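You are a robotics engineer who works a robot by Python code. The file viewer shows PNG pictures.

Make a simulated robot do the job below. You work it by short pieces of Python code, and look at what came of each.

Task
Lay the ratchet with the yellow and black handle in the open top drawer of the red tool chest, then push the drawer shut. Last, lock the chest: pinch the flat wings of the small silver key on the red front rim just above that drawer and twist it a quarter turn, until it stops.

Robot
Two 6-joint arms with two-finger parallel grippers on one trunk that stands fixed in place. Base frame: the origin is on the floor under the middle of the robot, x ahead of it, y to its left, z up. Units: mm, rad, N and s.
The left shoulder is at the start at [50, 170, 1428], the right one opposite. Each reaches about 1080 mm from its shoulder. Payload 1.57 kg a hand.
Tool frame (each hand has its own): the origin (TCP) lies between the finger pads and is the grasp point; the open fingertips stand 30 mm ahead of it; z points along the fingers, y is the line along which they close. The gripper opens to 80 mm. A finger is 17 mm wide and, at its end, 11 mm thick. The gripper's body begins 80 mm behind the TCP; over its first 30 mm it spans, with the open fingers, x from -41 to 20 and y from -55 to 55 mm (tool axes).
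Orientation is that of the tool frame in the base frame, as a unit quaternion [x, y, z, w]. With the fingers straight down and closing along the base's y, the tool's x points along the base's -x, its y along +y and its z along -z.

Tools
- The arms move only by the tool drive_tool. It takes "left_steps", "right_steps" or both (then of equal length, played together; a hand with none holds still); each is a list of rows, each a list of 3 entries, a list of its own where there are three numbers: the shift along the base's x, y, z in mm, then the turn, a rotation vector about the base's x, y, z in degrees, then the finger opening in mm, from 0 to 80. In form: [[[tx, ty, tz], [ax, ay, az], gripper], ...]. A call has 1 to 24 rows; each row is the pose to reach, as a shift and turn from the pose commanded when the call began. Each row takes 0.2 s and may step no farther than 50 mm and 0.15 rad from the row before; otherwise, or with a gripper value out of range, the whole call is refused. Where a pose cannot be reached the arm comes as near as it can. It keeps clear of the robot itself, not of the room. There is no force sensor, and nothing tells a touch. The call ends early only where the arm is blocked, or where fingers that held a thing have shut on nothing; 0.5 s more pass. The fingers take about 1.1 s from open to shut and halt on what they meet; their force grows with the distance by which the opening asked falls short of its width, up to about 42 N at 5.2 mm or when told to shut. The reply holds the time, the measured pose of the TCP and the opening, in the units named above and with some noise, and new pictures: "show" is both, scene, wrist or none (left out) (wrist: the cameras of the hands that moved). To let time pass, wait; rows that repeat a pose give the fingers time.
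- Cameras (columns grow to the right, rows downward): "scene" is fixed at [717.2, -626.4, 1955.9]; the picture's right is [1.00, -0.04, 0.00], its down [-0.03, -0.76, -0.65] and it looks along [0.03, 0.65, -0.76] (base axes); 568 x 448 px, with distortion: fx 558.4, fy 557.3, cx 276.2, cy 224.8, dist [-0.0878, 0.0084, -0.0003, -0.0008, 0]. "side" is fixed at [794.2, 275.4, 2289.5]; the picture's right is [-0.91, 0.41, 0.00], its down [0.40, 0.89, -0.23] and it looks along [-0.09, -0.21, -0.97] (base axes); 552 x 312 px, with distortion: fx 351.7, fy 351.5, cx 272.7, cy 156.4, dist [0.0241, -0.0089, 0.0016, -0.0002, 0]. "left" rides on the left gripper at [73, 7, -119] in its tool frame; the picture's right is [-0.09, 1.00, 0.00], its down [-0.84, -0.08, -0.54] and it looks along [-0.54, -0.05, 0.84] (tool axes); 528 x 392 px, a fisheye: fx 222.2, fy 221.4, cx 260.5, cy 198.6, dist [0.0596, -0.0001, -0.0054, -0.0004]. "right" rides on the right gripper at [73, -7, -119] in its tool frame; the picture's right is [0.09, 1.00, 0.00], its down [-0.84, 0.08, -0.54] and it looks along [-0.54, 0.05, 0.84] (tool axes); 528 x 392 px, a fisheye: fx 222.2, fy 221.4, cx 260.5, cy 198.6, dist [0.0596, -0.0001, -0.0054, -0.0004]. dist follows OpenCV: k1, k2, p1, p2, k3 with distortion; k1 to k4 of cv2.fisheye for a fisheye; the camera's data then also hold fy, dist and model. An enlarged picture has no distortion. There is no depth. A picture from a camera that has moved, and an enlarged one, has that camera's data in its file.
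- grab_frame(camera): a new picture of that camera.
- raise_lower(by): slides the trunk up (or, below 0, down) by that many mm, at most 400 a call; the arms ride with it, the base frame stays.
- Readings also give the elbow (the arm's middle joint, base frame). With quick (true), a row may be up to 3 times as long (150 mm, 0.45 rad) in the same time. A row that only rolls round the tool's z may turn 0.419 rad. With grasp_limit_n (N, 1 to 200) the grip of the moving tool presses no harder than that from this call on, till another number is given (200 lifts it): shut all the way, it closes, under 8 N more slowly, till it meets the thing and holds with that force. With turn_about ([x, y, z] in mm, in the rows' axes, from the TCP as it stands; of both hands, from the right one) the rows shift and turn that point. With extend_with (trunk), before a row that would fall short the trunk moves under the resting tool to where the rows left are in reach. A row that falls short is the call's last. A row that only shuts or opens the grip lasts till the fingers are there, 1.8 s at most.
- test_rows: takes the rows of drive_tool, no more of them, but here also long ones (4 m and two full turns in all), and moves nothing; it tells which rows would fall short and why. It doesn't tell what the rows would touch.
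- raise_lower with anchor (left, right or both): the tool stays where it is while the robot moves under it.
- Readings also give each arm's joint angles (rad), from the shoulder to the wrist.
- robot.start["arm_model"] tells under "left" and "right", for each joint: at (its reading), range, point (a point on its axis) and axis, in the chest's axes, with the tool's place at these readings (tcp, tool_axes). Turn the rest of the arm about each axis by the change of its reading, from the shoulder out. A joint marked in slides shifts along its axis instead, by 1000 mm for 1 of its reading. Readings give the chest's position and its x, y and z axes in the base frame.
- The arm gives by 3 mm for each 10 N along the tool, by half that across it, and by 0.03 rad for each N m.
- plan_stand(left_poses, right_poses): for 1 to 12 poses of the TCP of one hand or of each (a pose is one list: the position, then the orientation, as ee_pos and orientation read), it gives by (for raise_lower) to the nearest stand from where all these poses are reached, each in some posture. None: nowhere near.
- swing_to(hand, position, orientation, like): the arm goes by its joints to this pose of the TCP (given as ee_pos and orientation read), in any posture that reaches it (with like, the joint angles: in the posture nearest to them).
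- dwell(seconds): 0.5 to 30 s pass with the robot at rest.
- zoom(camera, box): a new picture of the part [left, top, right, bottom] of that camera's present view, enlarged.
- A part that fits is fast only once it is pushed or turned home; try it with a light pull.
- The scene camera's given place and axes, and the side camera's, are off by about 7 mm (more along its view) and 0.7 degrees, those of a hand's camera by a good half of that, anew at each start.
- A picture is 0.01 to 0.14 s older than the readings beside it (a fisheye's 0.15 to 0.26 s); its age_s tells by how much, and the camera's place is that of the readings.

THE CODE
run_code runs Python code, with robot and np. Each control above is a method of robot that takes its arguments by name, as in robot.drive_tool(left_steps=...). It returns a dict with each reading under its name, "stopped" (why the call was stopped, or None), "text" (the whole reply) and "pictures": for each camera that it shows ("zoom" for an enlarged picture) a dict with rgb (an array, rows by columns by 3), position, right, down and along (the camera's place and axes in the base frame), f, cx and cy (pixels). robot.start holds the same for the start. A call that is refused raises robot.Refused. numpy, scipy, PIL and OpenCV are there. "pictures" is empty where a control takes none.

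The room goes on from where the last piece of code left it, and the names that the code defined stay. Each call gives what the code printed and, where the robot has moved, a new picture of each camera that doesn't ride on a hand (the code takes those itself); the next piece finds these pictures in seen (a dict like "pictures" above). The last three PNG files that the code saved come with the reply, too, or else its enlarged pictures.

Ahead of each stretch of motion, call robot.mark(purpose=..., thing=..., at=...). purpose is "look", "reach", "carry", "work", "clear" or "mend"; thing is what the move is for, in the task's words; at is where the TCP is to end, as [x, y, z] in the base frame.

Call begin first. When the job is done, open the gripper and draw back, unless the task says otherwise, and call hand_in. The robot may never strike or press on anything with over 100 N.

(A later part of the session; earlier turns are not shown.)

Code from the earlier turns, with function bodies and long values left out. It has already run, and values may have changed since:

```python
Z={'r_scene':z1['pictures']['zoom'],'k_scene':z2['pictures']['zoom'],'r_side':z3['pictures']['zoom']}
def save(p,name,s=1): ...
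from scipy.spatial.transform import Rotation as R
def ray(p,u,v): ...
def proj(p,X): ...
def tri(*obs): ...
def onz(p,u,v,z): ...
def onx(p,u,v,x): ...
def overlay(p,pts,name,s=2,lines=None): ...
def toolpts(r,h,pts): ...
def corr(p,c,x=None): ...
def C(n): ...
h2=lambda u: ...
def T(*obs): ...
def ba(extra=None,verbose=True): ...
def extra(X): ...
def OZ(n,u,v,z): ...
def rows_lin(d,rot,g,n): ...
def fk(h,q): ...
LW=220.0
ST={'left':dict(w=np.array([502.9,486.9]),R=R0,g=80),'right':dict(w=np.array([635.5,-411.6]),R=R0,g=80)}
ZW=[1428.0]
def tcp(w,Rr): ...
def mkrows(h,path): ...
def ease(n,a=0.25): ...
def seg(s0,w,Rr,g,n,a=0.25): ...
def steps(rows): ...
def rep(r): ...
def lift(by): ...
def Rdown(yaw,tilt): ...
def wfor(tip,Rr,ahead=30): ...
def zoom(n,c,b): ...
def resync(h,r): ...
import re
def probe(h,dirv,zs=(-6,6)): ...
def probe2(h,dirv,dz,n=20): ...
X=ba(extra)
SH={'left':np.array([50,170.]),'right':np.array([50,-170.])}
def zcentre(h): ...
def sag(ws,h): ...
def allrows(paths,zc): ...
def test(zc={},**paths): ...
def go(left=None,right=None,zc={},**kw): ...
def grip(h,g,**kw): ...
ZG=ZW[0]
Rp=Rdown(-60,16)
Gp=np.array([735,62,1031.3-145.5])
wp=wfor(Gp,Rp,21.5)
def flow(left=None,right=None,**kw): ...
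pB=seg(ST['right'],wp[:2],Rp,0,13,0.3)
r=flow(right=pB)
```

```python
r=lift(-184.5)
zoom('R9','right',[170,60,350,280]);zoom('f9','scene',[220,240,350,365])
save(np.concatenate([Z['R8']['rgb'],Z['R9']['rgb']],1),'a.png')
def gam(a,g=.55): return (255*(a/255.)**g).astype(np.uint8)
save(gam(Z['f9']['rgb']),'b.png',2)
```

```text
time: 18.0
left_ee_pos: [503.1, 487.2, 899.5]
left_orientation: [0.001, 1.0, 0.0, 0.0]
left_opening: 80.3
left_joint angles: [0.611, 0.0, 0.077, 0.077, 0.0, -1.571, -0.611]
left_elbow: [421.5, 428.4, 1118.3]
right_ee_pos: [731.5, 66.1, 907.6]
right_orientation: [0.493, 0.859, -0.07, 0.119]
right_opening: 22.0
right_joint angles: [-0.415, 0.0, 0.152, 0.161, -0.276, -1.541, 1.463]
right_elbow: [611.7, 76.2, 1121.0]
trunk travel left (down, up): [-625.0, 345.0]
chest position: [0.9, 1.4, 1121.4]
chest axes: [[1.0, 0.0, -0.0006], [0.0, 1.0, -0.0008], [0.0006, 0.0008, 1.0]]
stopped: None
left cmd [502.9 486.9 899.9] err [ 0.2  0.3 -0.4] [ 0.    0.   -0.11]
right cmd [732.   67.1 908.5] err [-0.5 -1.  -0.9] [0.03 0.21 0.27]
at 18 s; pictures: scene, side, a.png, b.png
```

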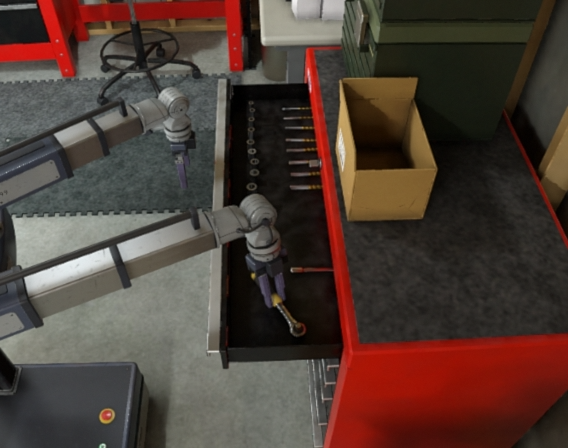

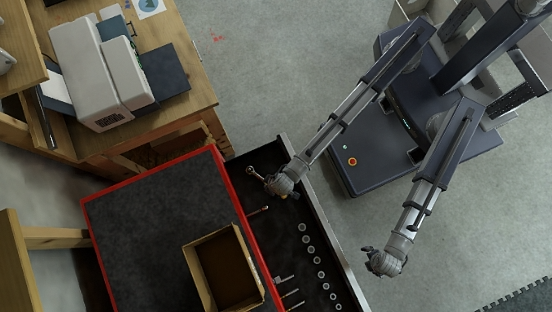

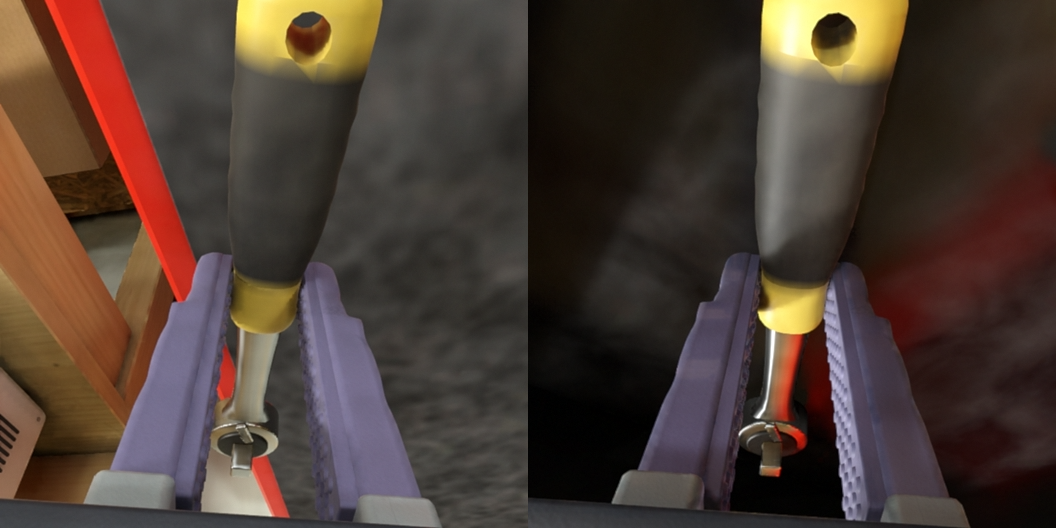

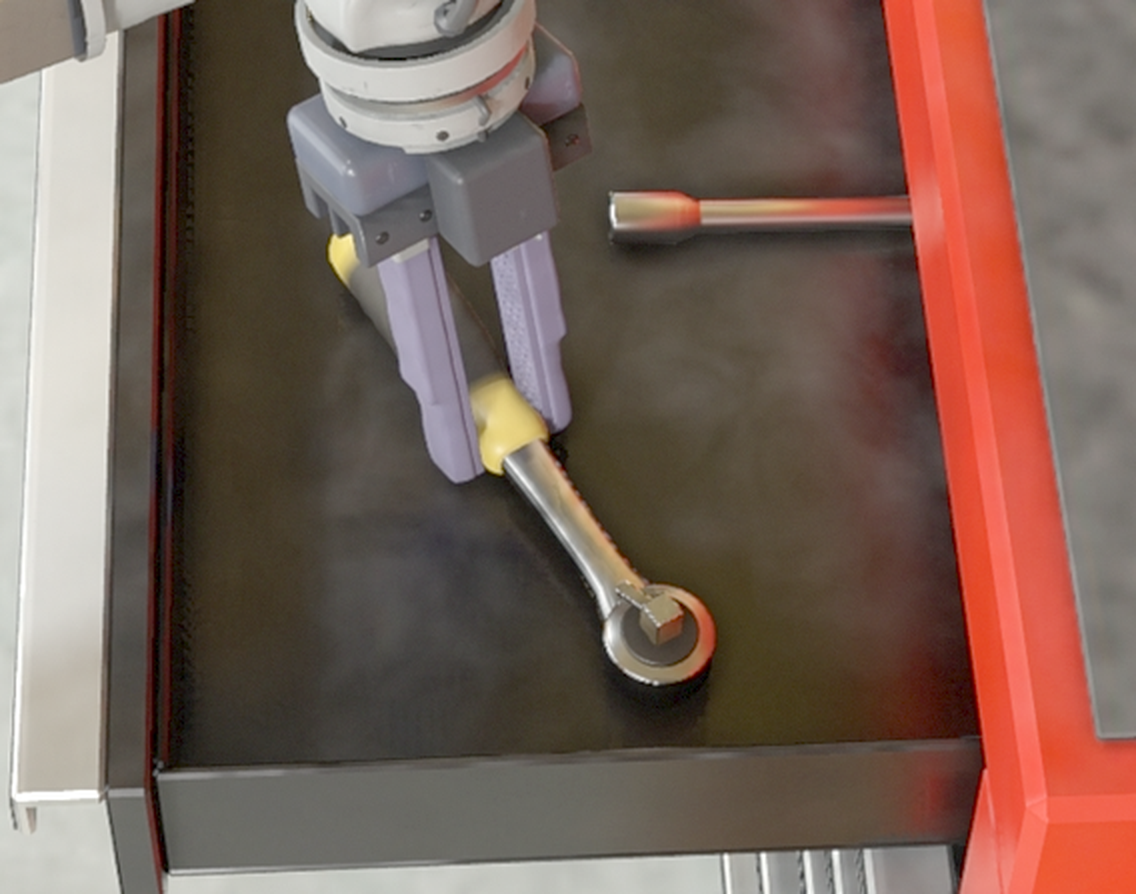

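```python
wpark=np.array([485,-175.])
robot.mark(purpose='clear',thing='ratchet with the yellow and black handle',at=[round(float(x),1) for x in tcp(ST['right']['w'],Rp)+[0,0,95]])
r=grip('right',44)
r=lift(95)
zoom('f10','scene',[220,240,350,365]);save(gam(Z['f10']['rgb']),'b.png')
def Rfwd(yaw,pitch,roll=0):
    # fingers along +x, camera on the -y side, closing line upright; pitch>0 = down; roll about the fingers
    B=R.from_matrix(np.array([[0,-1,0],[0,0,-1],[1,0,0]],float).T)
    return R.from_euler('z',yaw,degrees=True)*R.from_euler('y',pitch,degrees=True)*R.from_euler('x',roll,degrees=True)*B
print(np.linalg.det(np.array([[0,-1,0],[0,0,-1],[1,0,0]],float)),Rfwd(0,0).as_matrix())
print('lip bottom',T(('d1',88,556),('R2',490,143)))
print('key corners',T(('k_scene',486,518),('L1',349,802)), 'lock centre',T(('k_scene',630,461),('L1',391,862),('k_side',410,372)))
ZK=983.0
Rl=Rfwd(-20,12.6);wl=wfor([565,400,928],Rl);print(wl,np.linalg.norm(wl[:2]-SH['left']))
def segpolar(h,w,Rr,g,n,a=.3):
    s0=ST[h];d0=s0['w']-SH[h];d1=np.array(w)-SH[h]
    a0,a1=np.arctan2(d0[1],d0[0]),np.arctan2(d1[1],d1[0]);l0,l1=np.linalg.norm(d0),np.linalg.norm(d1)
    return [(SH[h]+(l0+(l1-l0)*s)*np.array([np.cos(a0+(a1-a0)*s),np.sin(a0+(a1-a0)*s)]),q[1],q[2]) for s,q in zip(ease(n,a),seg(s0,w,Rr,g,n,a))]
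pL=segpolar('left',wl[:2],Rl,0,18,.25);pR=seg(ST['right'],wpark,Rp,44,18,.25)
test(left=pL,right=pR)
print(np.round([tcp(w,Rr)+Rr.apply([0,0,30]) for w,Rr,g in pL]))
```

```text
time: 18.8
left_ee_pos: [503.0, 487.3, 899.6]
left_orientation: [0.001, 1.0, 0.0, 0.001]
left_opening: 80.3
left_joint angles: [0.611, 0.0, 0.077, 0.077, 0.0, -1.571, -0.611]
left_elbow: [421.5, 428.4, 1118.3]
right_ee_pos: [731.1, 65.9, 907.7]
right_orientation: [0.493, 0.859, -0.07, 0.119]
right_opening: 44.3
right_joint angles: [-0.414, 0.0, 0.152, 0.159, -0.276, -1.543, 1.463]
right_elbow: [611.7, 76.2, 1121.0]
right joints allow a turn about the tool's z of: [1.396, -4.363]
trunk travel left (down, up): [-625.0, 345.0]
chest position: [0.8, 1.4, 1121.4]
chest axes: [[1.0, 0.0, -0.0005], [0.0, 1.0, -0.0008], [0.0005, 0.0008, 1.0]]
stopped: None
left cmd [502.9 486.9 899.9] err [ 0.1  0.4 -0.3] [ 0.   -0.11 -0.11]
right cmd [732.   67.1 908.5] err [-0.9 -1.2 -0.8] [0.03 0.21 0.27]
time: 20.4
left_ee_pos: [503.3, 488.0, 993.5]
left_orientation: [0.001, 1.0, 0.0, 0.0]
left_opening: 80.3
left_joint angles: [0.611, 0.0, 0.077, 0.077, 0.0, -1.571, -0.611]
left_elbow: [418.5, 427.2, 1216.9]
right_ee_pos: [732.0, 65.2, 1002.7]
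right_orientation: [0.493, 0.859, -0.07, 0.119]
right_opening: 44.3
right_joint angles: [-0.414, 0.0, 0.152, 0.161, -0.276, -1.543, 1.461]
right_elbow: [609.1, 75.6, 1214.8]
trunk travel left (down, up): [-720.0, 250.0]
chest position: [0.7, 0.8, 1214.8]
chest axes: [[1.0, 0.0, -0.0005], [0.0, 1.0, -0.0009], [0.0005, 0.0009, 1.0]]
stopped: None
left cmd [502.9 486.9 994.9] err [ 0.4  1.1 -1.4] [ 0.    0.   -0.11]
right cmd [ 732.    67.1 1003.5] err [-0.  -1.9 -0.8] [0.03 0.21 0.27]
1.0 [[ 0.  0.  1.]
 [-1.  0.  0.]
 [ 0. -1.  0.]]
lip bottom (array([593.635, -96.663, 925.178]), [0.8, 0.8])
key corners (array([836.17 , 391.846, 982.552]), [0.0, 0.0]) lock centre (array([859.152, 401.597, 986.075]), [1.0, 0.8, 1.0])
[335.735 483.446 982.536] 424.13736461101183
{'left_steps': (np.float64(18.7), np.float64(0.13)), 'right_steps': (np.float64(27.1), np.float64(0.0))}
every row is in reach
[[ 503.  485.  965.]
 [ 504.  478.  965.]
 [ 506.  468.  966.]
 [ 509.  454.  969.]
 [ 514.  437.  975.]
 [ 521.  422.  984.]
 [ 527.  409.  995.]
 [ 534.  398. 1009.]
 [ 541.  389. 1025.]
 [ 548.  383. 1042.]
 [ 554.  380. 1061.]
 [ 559.  379. 1081.]
 [ 563.  381. 1102.]
 [ 565.  386. 1122.]
 [ 566.  391. 1139.]
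 [ 566.  396. 1151.]
 [ 565.  399. 1158.]
 [ 565.  400. 1160.]]
at 20 s; pictures: scene, side, b.png
```

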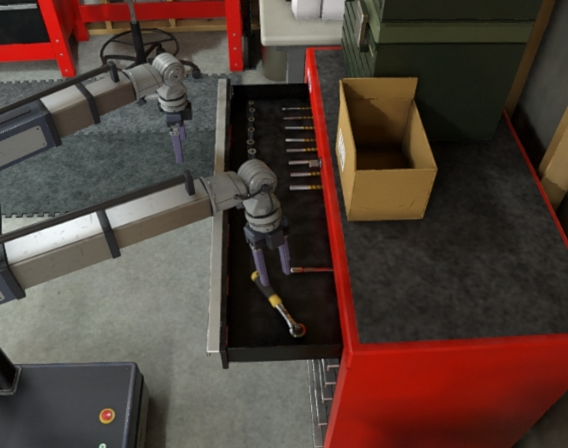

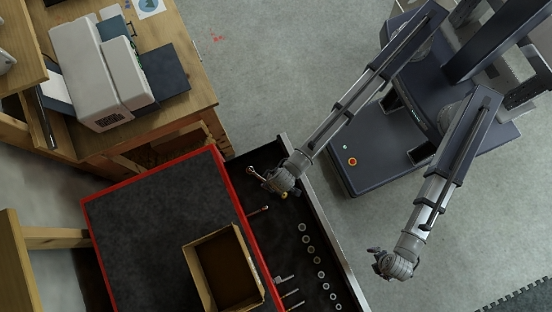

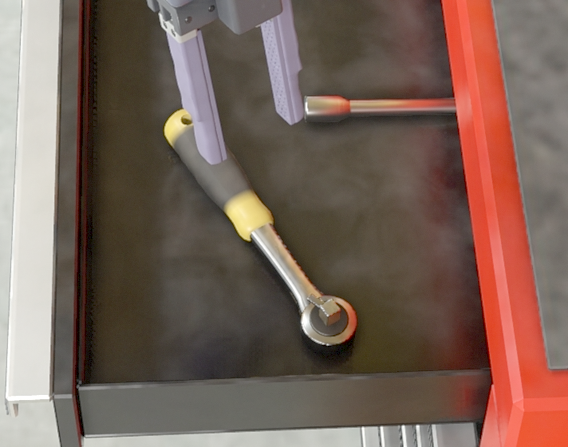

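```python
ZK=984.0
Rl=Rfwd(-20,12.6);wl=wfor([566,401,929.5],Rl)
robot.mark(purpose='reach',thing='open top drawer of the red tool chest',at=[round(float(x),1) for x in wl+Rl.apply([0,0,LW])])
pL=segpolar('left',wl[:2],Rl,0,18,.25);pR=seg(ST['right'],wpark,Rp,44,18,.25)
r=flow(left=pL,right=pR)
if r and r['ok']:
    p=robot.grab_frame(camera='left')['pictures']['left']
    overlay(corr(p,'left'),[X['keyL'],X['keyR'],X['hR'],X['hL'],X['sk1']],'a.png')
    u,v=proj(corr(p,'left'),X['keyL'])[0];print(u,v)
    zoom('L5','left',[u-45,v-45,u+45,v+45]);overlay(C('L5'),[X['keyL'],X['keyR']],'b.png');rL5=r
```

```text
left window -2.5 2.25
right window -2.75 2.25
{'left_steps': (np.float64(18.7), np.float64(0.13)), 'right_steps': (np.float64(27.1), np.float64(0.0))}
every row is in reach
time: 25.0
left_ee_pos: [538.8, 411.4, 1166.9]
left_orientation: [-0.448, 0.638, -0.513, 0.359]
left_opening: 0.0
left_joint angles: [0.831, 0.0, 0.012, 0.012, 1.335, -1.189, 0.091]
left_elbow: [271.2, 409.9, 1215.7]
right_ee_pos: [514.5, -230.5, 1002.8]
right_orientation: [0.493, 0.859, -0.07, 0.119]
right_opening: 44.3
right_joint angles: [0.017, 0.0, 0.014, 0.021, -0.241, -1.429, 1.044]
right_elbow: [384.2, -176.6, 1215.8]
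left joints allow a turn about the tool's z of: [2.967, -2.793]
right joints allow a turn about the tool's z of: [1.92, -4.014]
trunk travel left (down, up): [-720.0, 250.0]
chest position: [-0.5, 0.3, 1214.4]
chest axes: [[1.0, 0.0, 0.0], [0.0, 1.0, -0.0004], [0.0, 0.0004, 1.0]]
stopped: None
left cmd [ 538.5  411.  1167. ] err [ 0.3  0.4 -0.1] [-0.13 -0.1   0.08]
right cmd [ 515.3 -227.5 1003.5] err [-0.8 -3.  -0.7] [0.03 0.21 0.27]
318.5490198555773 154.09461381122165
at 25 s; pictures: scene, side, a.png, b.png
```

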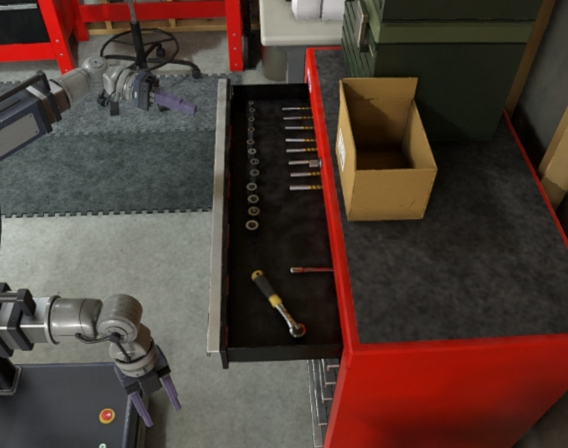

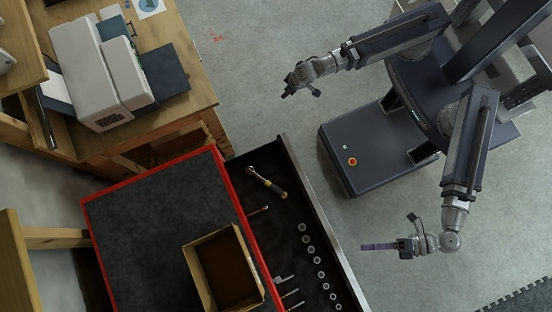

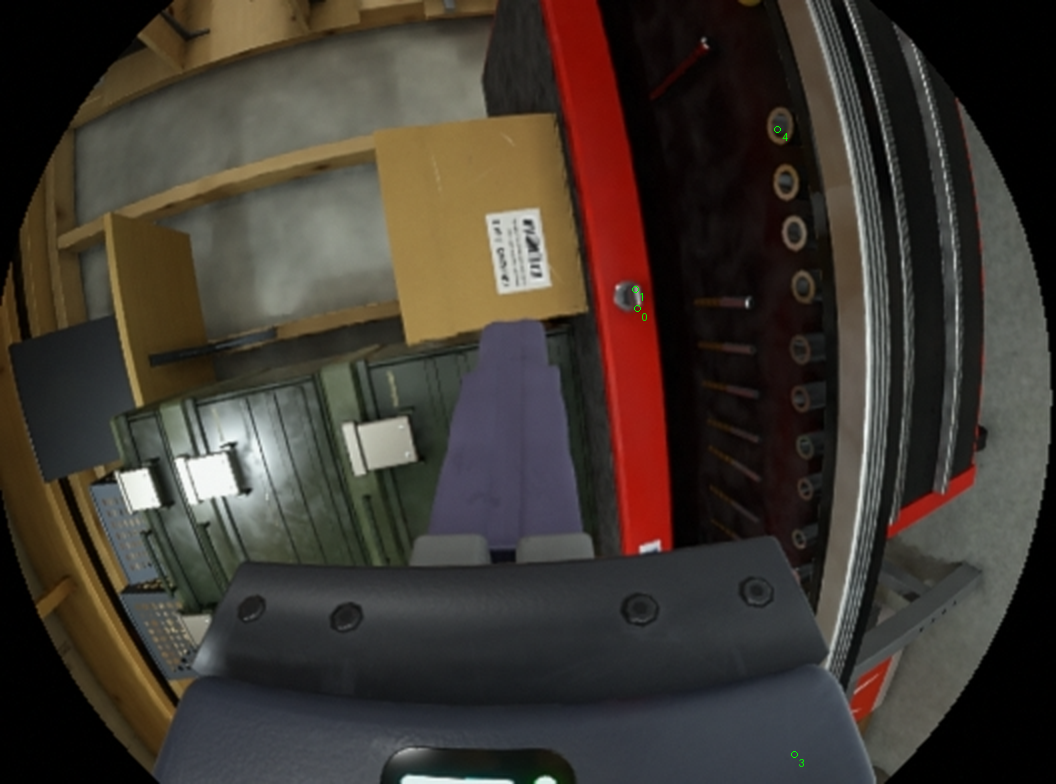

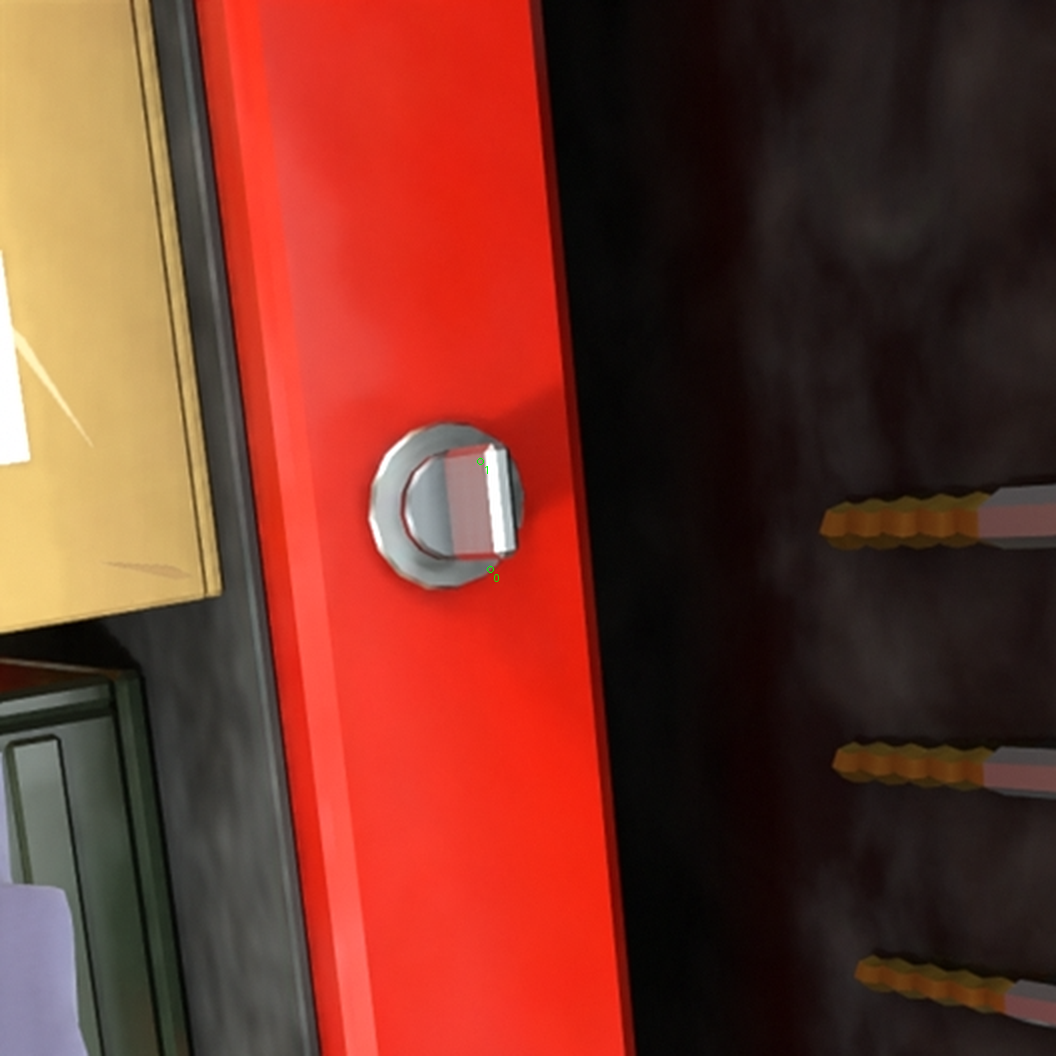

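```python
ZK=983.5
r=lift(ZK-ZW[0])
print('2nd drawer handle corner',T(('d1',884,619),('R2',160,595)),T(('d1',866,736),('R2',103,524)),T(('d1',850,846),('R2',55,461)))
print('2nd drawer handle root',T(('d1',960,617),('R2',146,627)))
print('top handle',T(('d1',82,521),('R2',537,141)),T(('d1',163,519),('R2',497,212)))
p=robot.grab_frame(camera='left')['pictures']['left']
overlay(corr(p,'left'),[X['keyL'],X['keyR'],[590.5,401,943.3],[590.5,401,925]],'a.png')
u,v=proj(corr(p,'left'),X['keyL'])[0];print(u,v)
zoom('L6','left',[u-45,v-45,u+45,v+45]);overlay(C('L6'),[X['keyL'],X['keyR']],'b.png');rL6=r
zoom('f11','side',[310,215,400,275]);overlay(C('f11'),toolpts(r,'left',[[8.5,-9,30],[-8.5,-9,30]]),'c.png')
```

```text
time: 28.1
left_ee_pos: [537.5, 411.1, 935.4]
left_orientation: [-0.447, 0.638, -0.513, 0.359]
left_opening: 0.0
left_joint angles: [0.831, 0.0, 0.012, 0.012, 1.337, -1.189, 0.089]
left_elbow: [269.6, 412.0, 984.6]
right_ee_pos: [515.1, -230.2, 771.6]
right_orientation: [0.493, 0.859, -0.07, 0.119]
right_opening: 44.3
right_joint angles: [0.019, 0.0, 0.014, 0.021, -0.241, -1.429, 1.042]
right_elbow: [386.5, -175.9, 983.1]
trunk travel left (down, up): [-489.0, 481.0]
chest position: [0.1, 0.9, 982.1]
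chest axes: [[1.0, 0.0, 0.0], [0.0, 1.0, -0.0004], [0.0, 0.0004, 1.0]]
stopped: None
left cmd [538.5 411.  935.5] err [-1.   0.1 -0.1] [-0.09 -0.16  0.01]
right cmd [ 515.3 -227.5  772. ] err [-0.2 -2.7 -0.4] [0.03 0.21 0.27]
2nd drawer handle corner (array([842.585, -94.799, 857.991]), [1.4, 1.4]) (array([841.835, -96.949, 776.866]), [0.7, 0.7]) (array([842.635, -94.965, 682.087]), [0.3, 0.3])
2nd drawer handle root (array([867.384, -92.631, 854.439]), [0.7, 0.7])
top handle (array([591.512, -89.679, 936.026]), [0.5, 0.5]) (array([616.256, -89.97 , 935.964]), [0.3, 0.3])
206.4489319328202 173.18496459344905
at 28 s; pictures: scene, side, a.png, b.png, c.png
```

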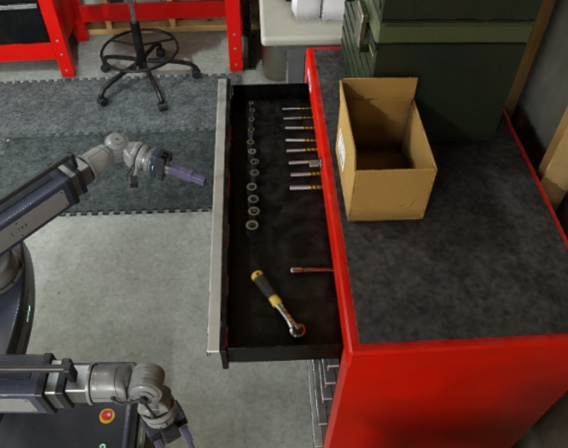

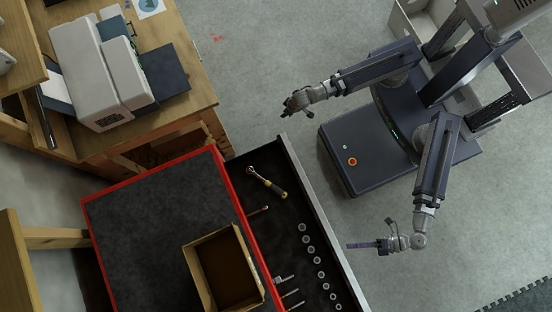

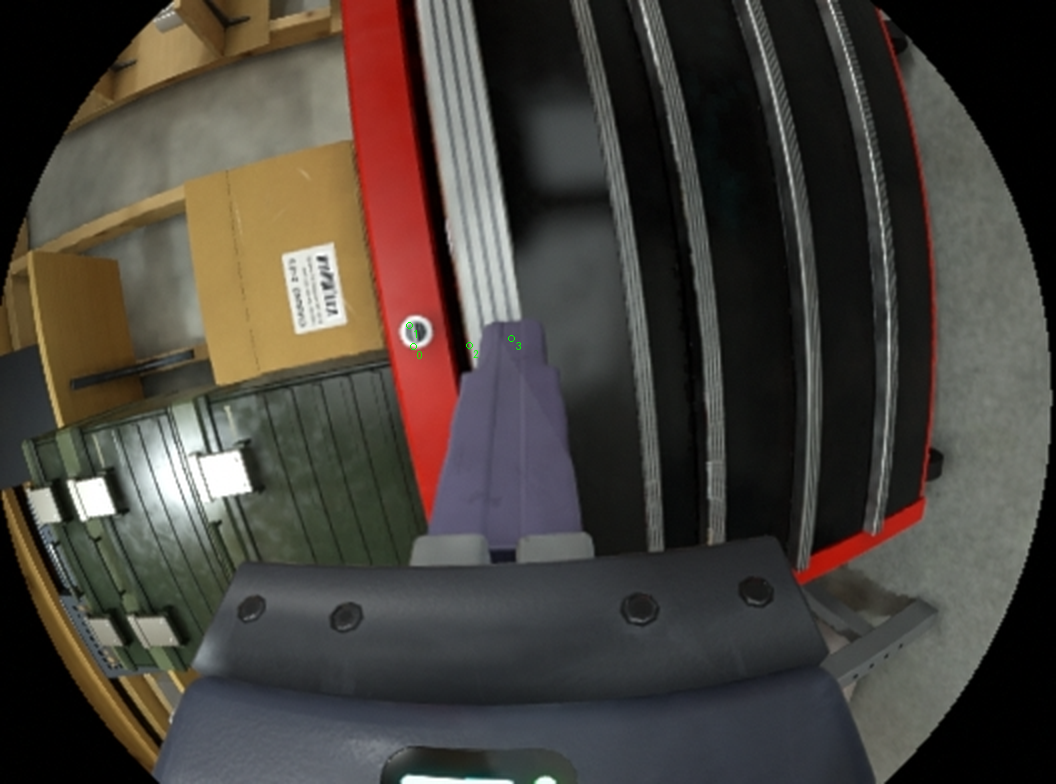

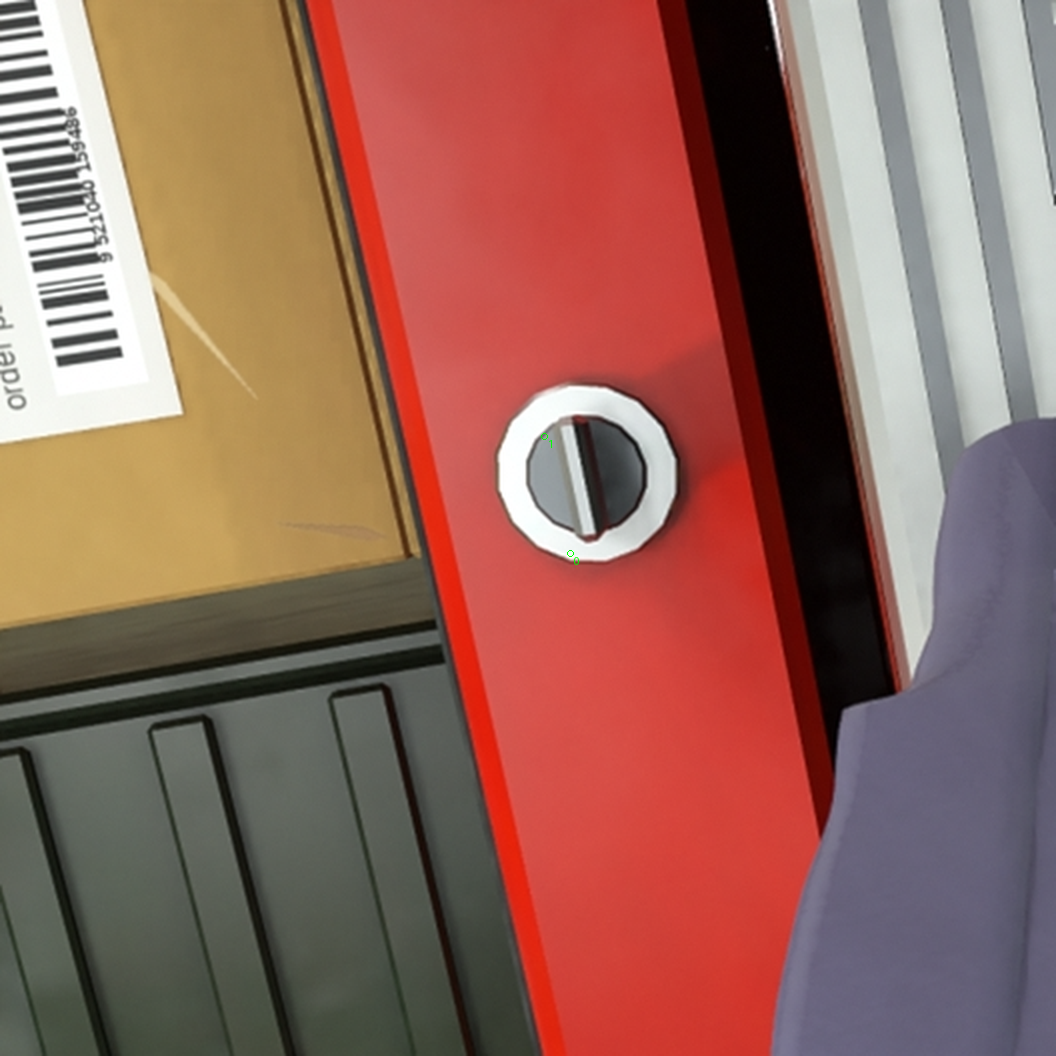

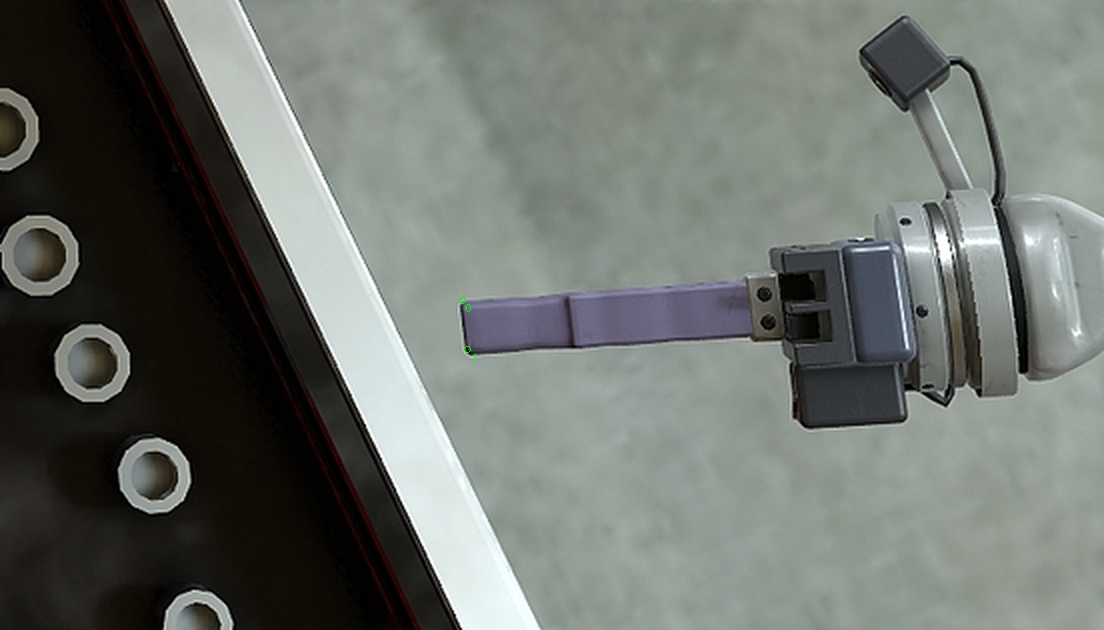

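```python
def tippath(t0,t1,a0,a1,g0,g1,n,a=.28):
    out=[]
    for s in ease(n,a):
        ang=np.array(a0)+(np.array(a1)-np.array(a0))*s;Rr=Rfwd(*ang)
        t=np.array(t0,float)+(np.array(t1)-np.array(t0))*s
        out.append((t-Rr.apply([0,0,250])[:2],Rr,g0+(g1-g0)*s))
    return out
pP=tippath([566,401],[841,400],[-20,12.6,0],[0,12.6,0],0,0,22)
robot.mark(purpose='work',thing='top drawer: push it shut',at=[round(float(x),1) for x in tcp(*pP[-1][:2])])
r=flow(left=pP)
zoom('d4','scene',[295,300,375,400]);save(gam(Z['d4']['rgb'],.7),'a.png',2)
zoom('f12','side',[255,250,325,305]);overlay(C('f12'),toolpts(r,'left',[[8.5,-9,30],[-8.5,-9,30]]),'b.png')
zoom('L7','left',[130,110,300,250]);overlay(C('L7'),[X['keyL'],X['keyR']],'c.png');rL7=r
```

```text
left window -3.75 3.5
{'left_steps': (np.float64(17.3), np.float64(0.022))}
every row is in reach
time: 32.7
left_ee_pos: [808.8, 400.5, 935.8]
left_orientation: [0.552, -0.55, 0.442, -0.444]
left_opening: 0.0
left_joint angles: [0.398, 0.0, 0.094, 0.094, 1.052, -0.449, 0.475]
left_elbow: [500.0, 359.6, 985.0]
right_ee_pos: [515.1, -230.1, 771.7]
right_orientation: [0.493, 0.859, -0.07, 0.119]
right_opening: 44.3
right_joint angles: [0.019, 0.0, 0.014, 0.021, -0.239, -1.431, 1.042]
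right_elbow: [386.5, -175.9, 983.1]
left joints allow a turn about the tool's z of: [3.491, -2.443]
trunk travel left (down, up): [-489.0, 481.0]
chest position: [-0.0, 1.0, 982.1]
chest axes: [[1.0, 0.0001, 0.0001], [-0.0001, 1.0, -0.0005], [-0.0001, 0.0005, 1.0]]
stopped: None
left cmd [811.7 400.  935.5] err [-2.9  0.5  0.3] [ 0.03 -0.2   0.23]
right cmd [ 515.3 -227.5  772. ] err [-0.2 -2.6 -0.3] [0.03 0.21 0.27]
at 33 s; pictures: scene, side, a.png, b.png, c.png
```

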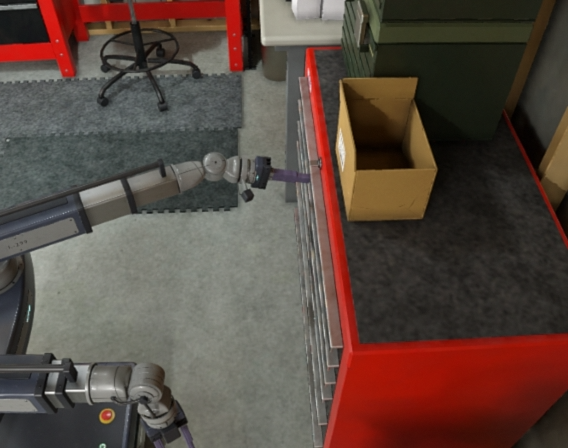

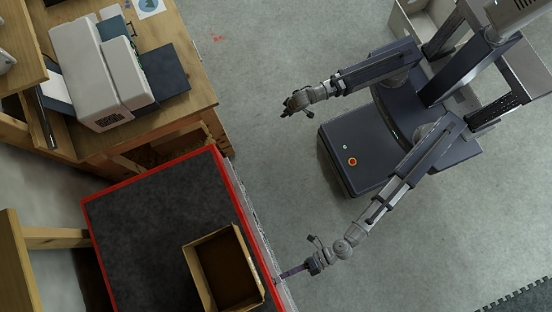

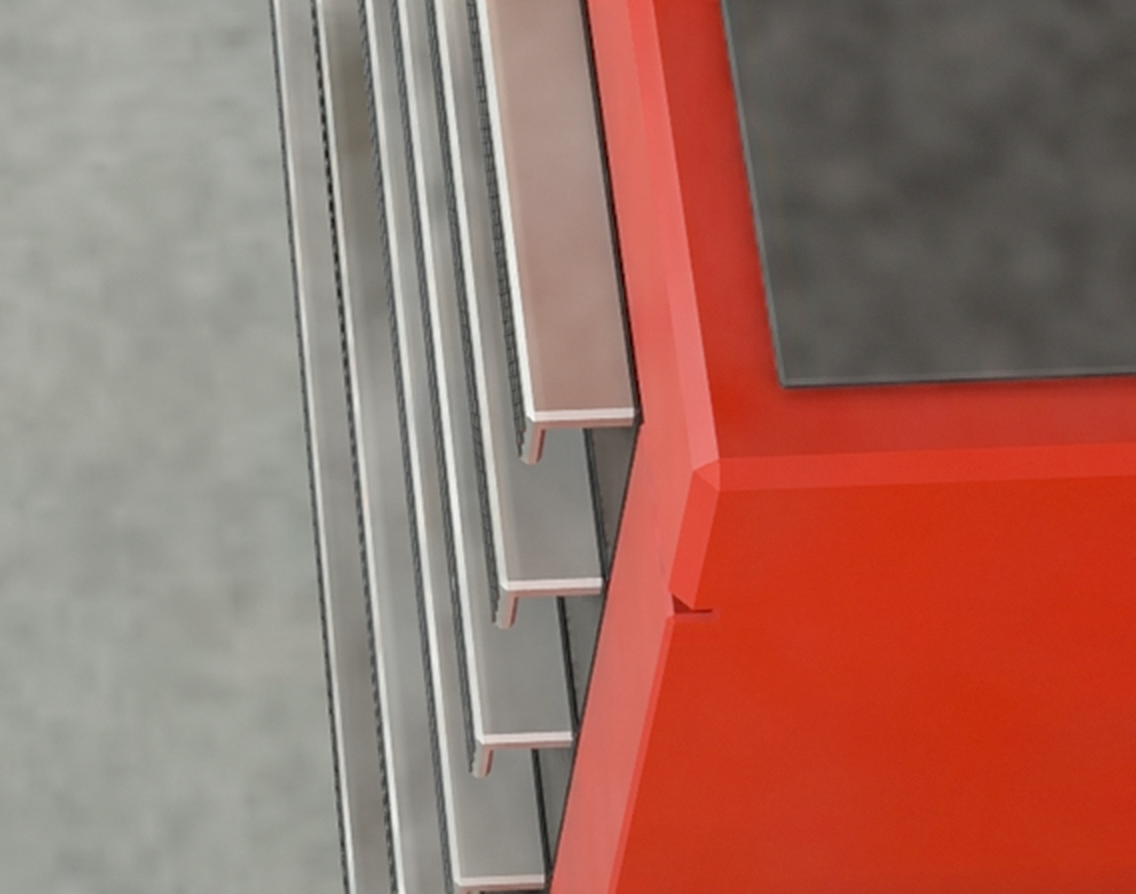

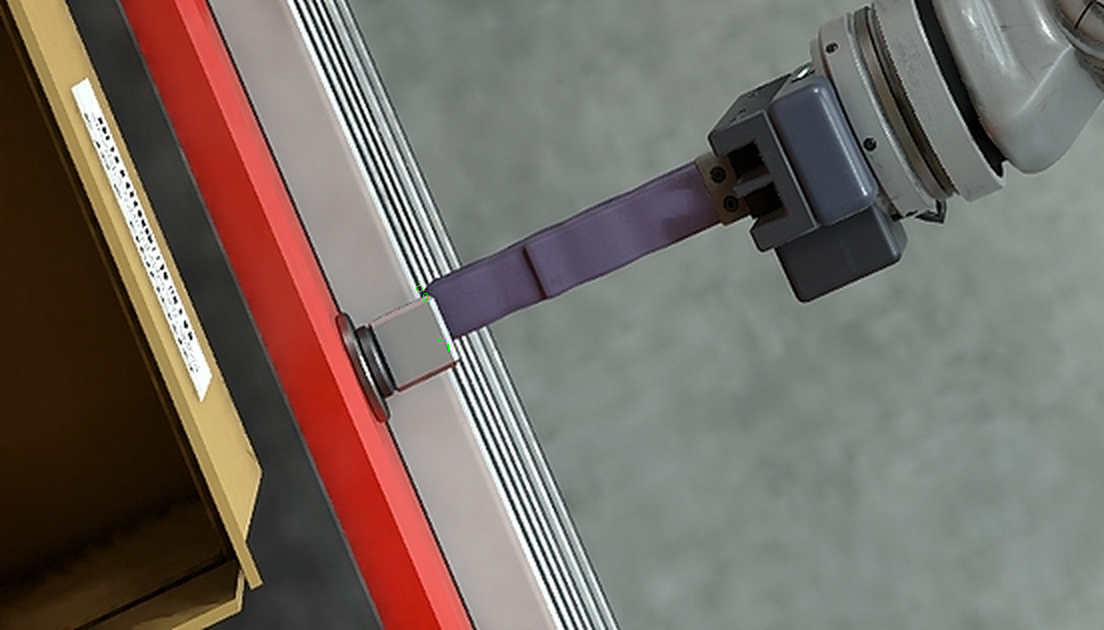

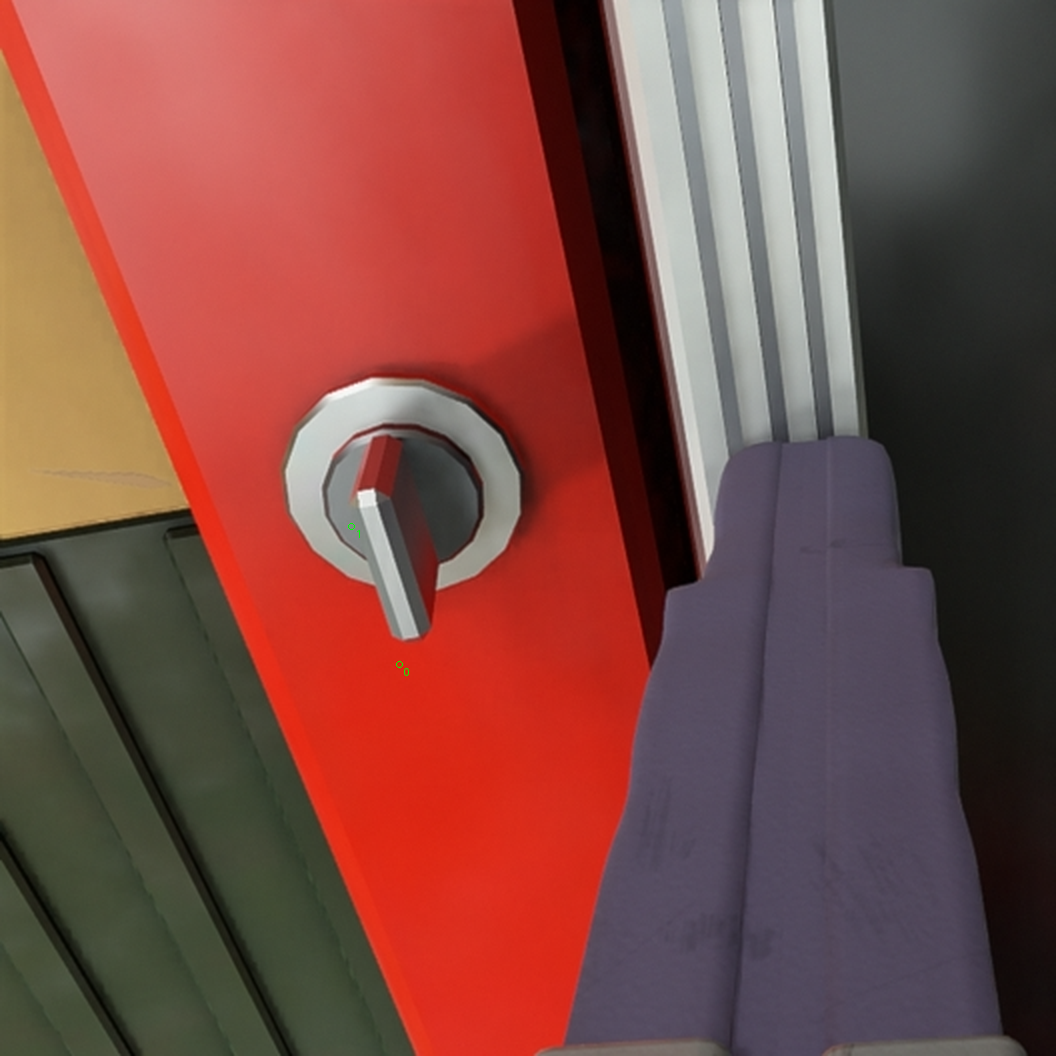

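```python
def ony(p,u,v,y):
    o,d=ray(p,u,v); return o+d*(y-o[1])/d[1]
for u,v in [(530,414),(503,585),(479,738),(457,882)]: print(ony(C('d4'),h2(u),h2(v),-95))
# key's front edge centre
KO=[('L7',388,564),('L6',578,480),('L5',506,501),('L1',381,803),('k_side',492,332),('k_scene',480,467)]
print(T(*KO)); print(T(*KO[:4])); print(T(*KO[4:]))
for n,u,v in KO: print(n,onx(C(n),h2(u),h2(v),835.5) if n[0]=='L' else OZ(n,u,v,983))
print('wing root',OZ('k_side',402,326,985),OZ('k_side',436,403,985),OZ('k_scene',608,408,985),OZ('k_scene',616,500,985))
print('wing tip',OZ('k_side',475,293,985),OZ('k_side',510,372,985))
print('ring centre L7',onx(C('L7'),h2(402),h2(485),862))
print('rim line',OZ('d1',1097,468,1018),OZ('d3',882,198,1018))
print('finger',toolpts(rL6,'left',[[0,-9,30]]),OZ('f11',464,328,938))
print('finger',toolpts(rL7,'left',[[0,-14,-7]]),OZ('f12',538,272,951))
```

```text
[842.545 -95.    947.026]
[842.647 -95.    860.587]
[842.789 -95.    774.161]
[843.1   -95.    683.564]
(array([836.366, 400.687, 982.709]), [2.6, 1.1, 1.7, 1.1, 1.6, 1.9])
(array([837.733, 400.038, 982.001]), [2.1, 0.2, 1.5, 1.3])
(array([835.909, 402.051, 983.912]), [0.1, 0.1])
L7 [835.5   397.481 982.99 ]
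L6 [835.5   400.113 981.65 ]
L5 [835.5   399.935 981.398]
L1 [835.5   401.901 984.177]
k_side [835.9 402.1 983. ]
k_scene [836.1 403.  983. ]
wing root [855.8 391.5 985. ] [855.5 411.6 985. ] [857.1 413.6 985. ] [856.5 392.6 985. ]
wing tip [835.9 391.8 985. ] [835.6 412.4 985. ]
ring centre L7 [862.    397.871 983.368]
rim line [ 887.6 -127.5 1018. ] [ 884.8  874.9 1018. ]
finger [[566.852 400.423 937.738]] [567.7 401.2 938. ]
finger [[804.97  400.478 950.977]] [803.4 401.6 951. ]
at 33 s; pictures: none, as the robot has not moved
```

```python
xs=[836,829,824,822,823,826,828];ps=[12.5,11.5,9,5.5,2.2,0.4,0];gs=[0,4,10,16,20,20,20]
pK=[]
for x,pi,g in zip(xs,ps,gs):
    Rr=Rfwd(0,pi);pK.append((np.array([x,399.7])-Rr.apply([0,0,250])[:2],Rr,g))
robot.mark(purpose='reach',thing='small silver key',at=[823,400,983])
r=flow(left=pK);rK=r
zoom('f13','side',[262,258,312,298]);overlay(C('f13'),toolpts(r,'left',[[8.5,-19,30],[-8.5,-19,30]]),'a.png')
zoom('L8','left',[200,110,320,230]);overlay(C('L8'),list(toolpts(r,'left',[[8.5,-10,30],[-8.5,-10,30],[8.5,10,30],[-8.5,10,30],[0,0,37.7],[0,0,64]])),'b.png')
zoom('f14','scene',[270,135,340,190]);overlay(C('f14'),toolpts(r,'left',[[8.5,-10,30],[8.5,10,30]]),'c.png')
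```

```text
left window -3.5 3.75
{'left_steps': (np.float64(13.5), np.float64(0.061))}
every row is in reach
time: 34.5
left_ee_pos: [800.2, 399.5, 983.4]
left_orientation: [0.501, -0.498, 0.501, -0.499]
left_opening: 19.9
left_joint angles: [0.408, 0.0, 0.087, 0.087, 1.574, -0.407, 0.0]
left_elbow: [485.0, 359.0, 982.0]
right_ee_pos: [515.6, -229.9, 771.5]
right_orientation: [0.493, 0.859, -0.07, 0.119]
right_opening: 44.3
right_joint angles: [0.017, 0.0, 0.014, 0.021, -0.241, -1.429, 1.042]
right_elbow: [386.5, -175.9, 983.1]
left joints allow a turn about the tool's z of: [2.967, -2.967]
trunk travel left (down, up): [-489.0, 481.0]
chest position: [0.4, 0.8, 982.1]
chest axes: [[1.0, 0.0, -0.0003], [0.0, 1.0, -0.0003], [0.0003, 0.0003, 1.0]]
stopped: None
left cmd [798.  399.7 983.5] err [ 2.2 -0.2 -0.1] [-0.29 -0.06  0.06]
right cmd [ 515.3 -227.5  772. ] err [ 0.3 -2.4 -0.5] [0.03 0.21 0.27]
at 35 s; pictures: scene, side, a.png, b.png, c.png
```

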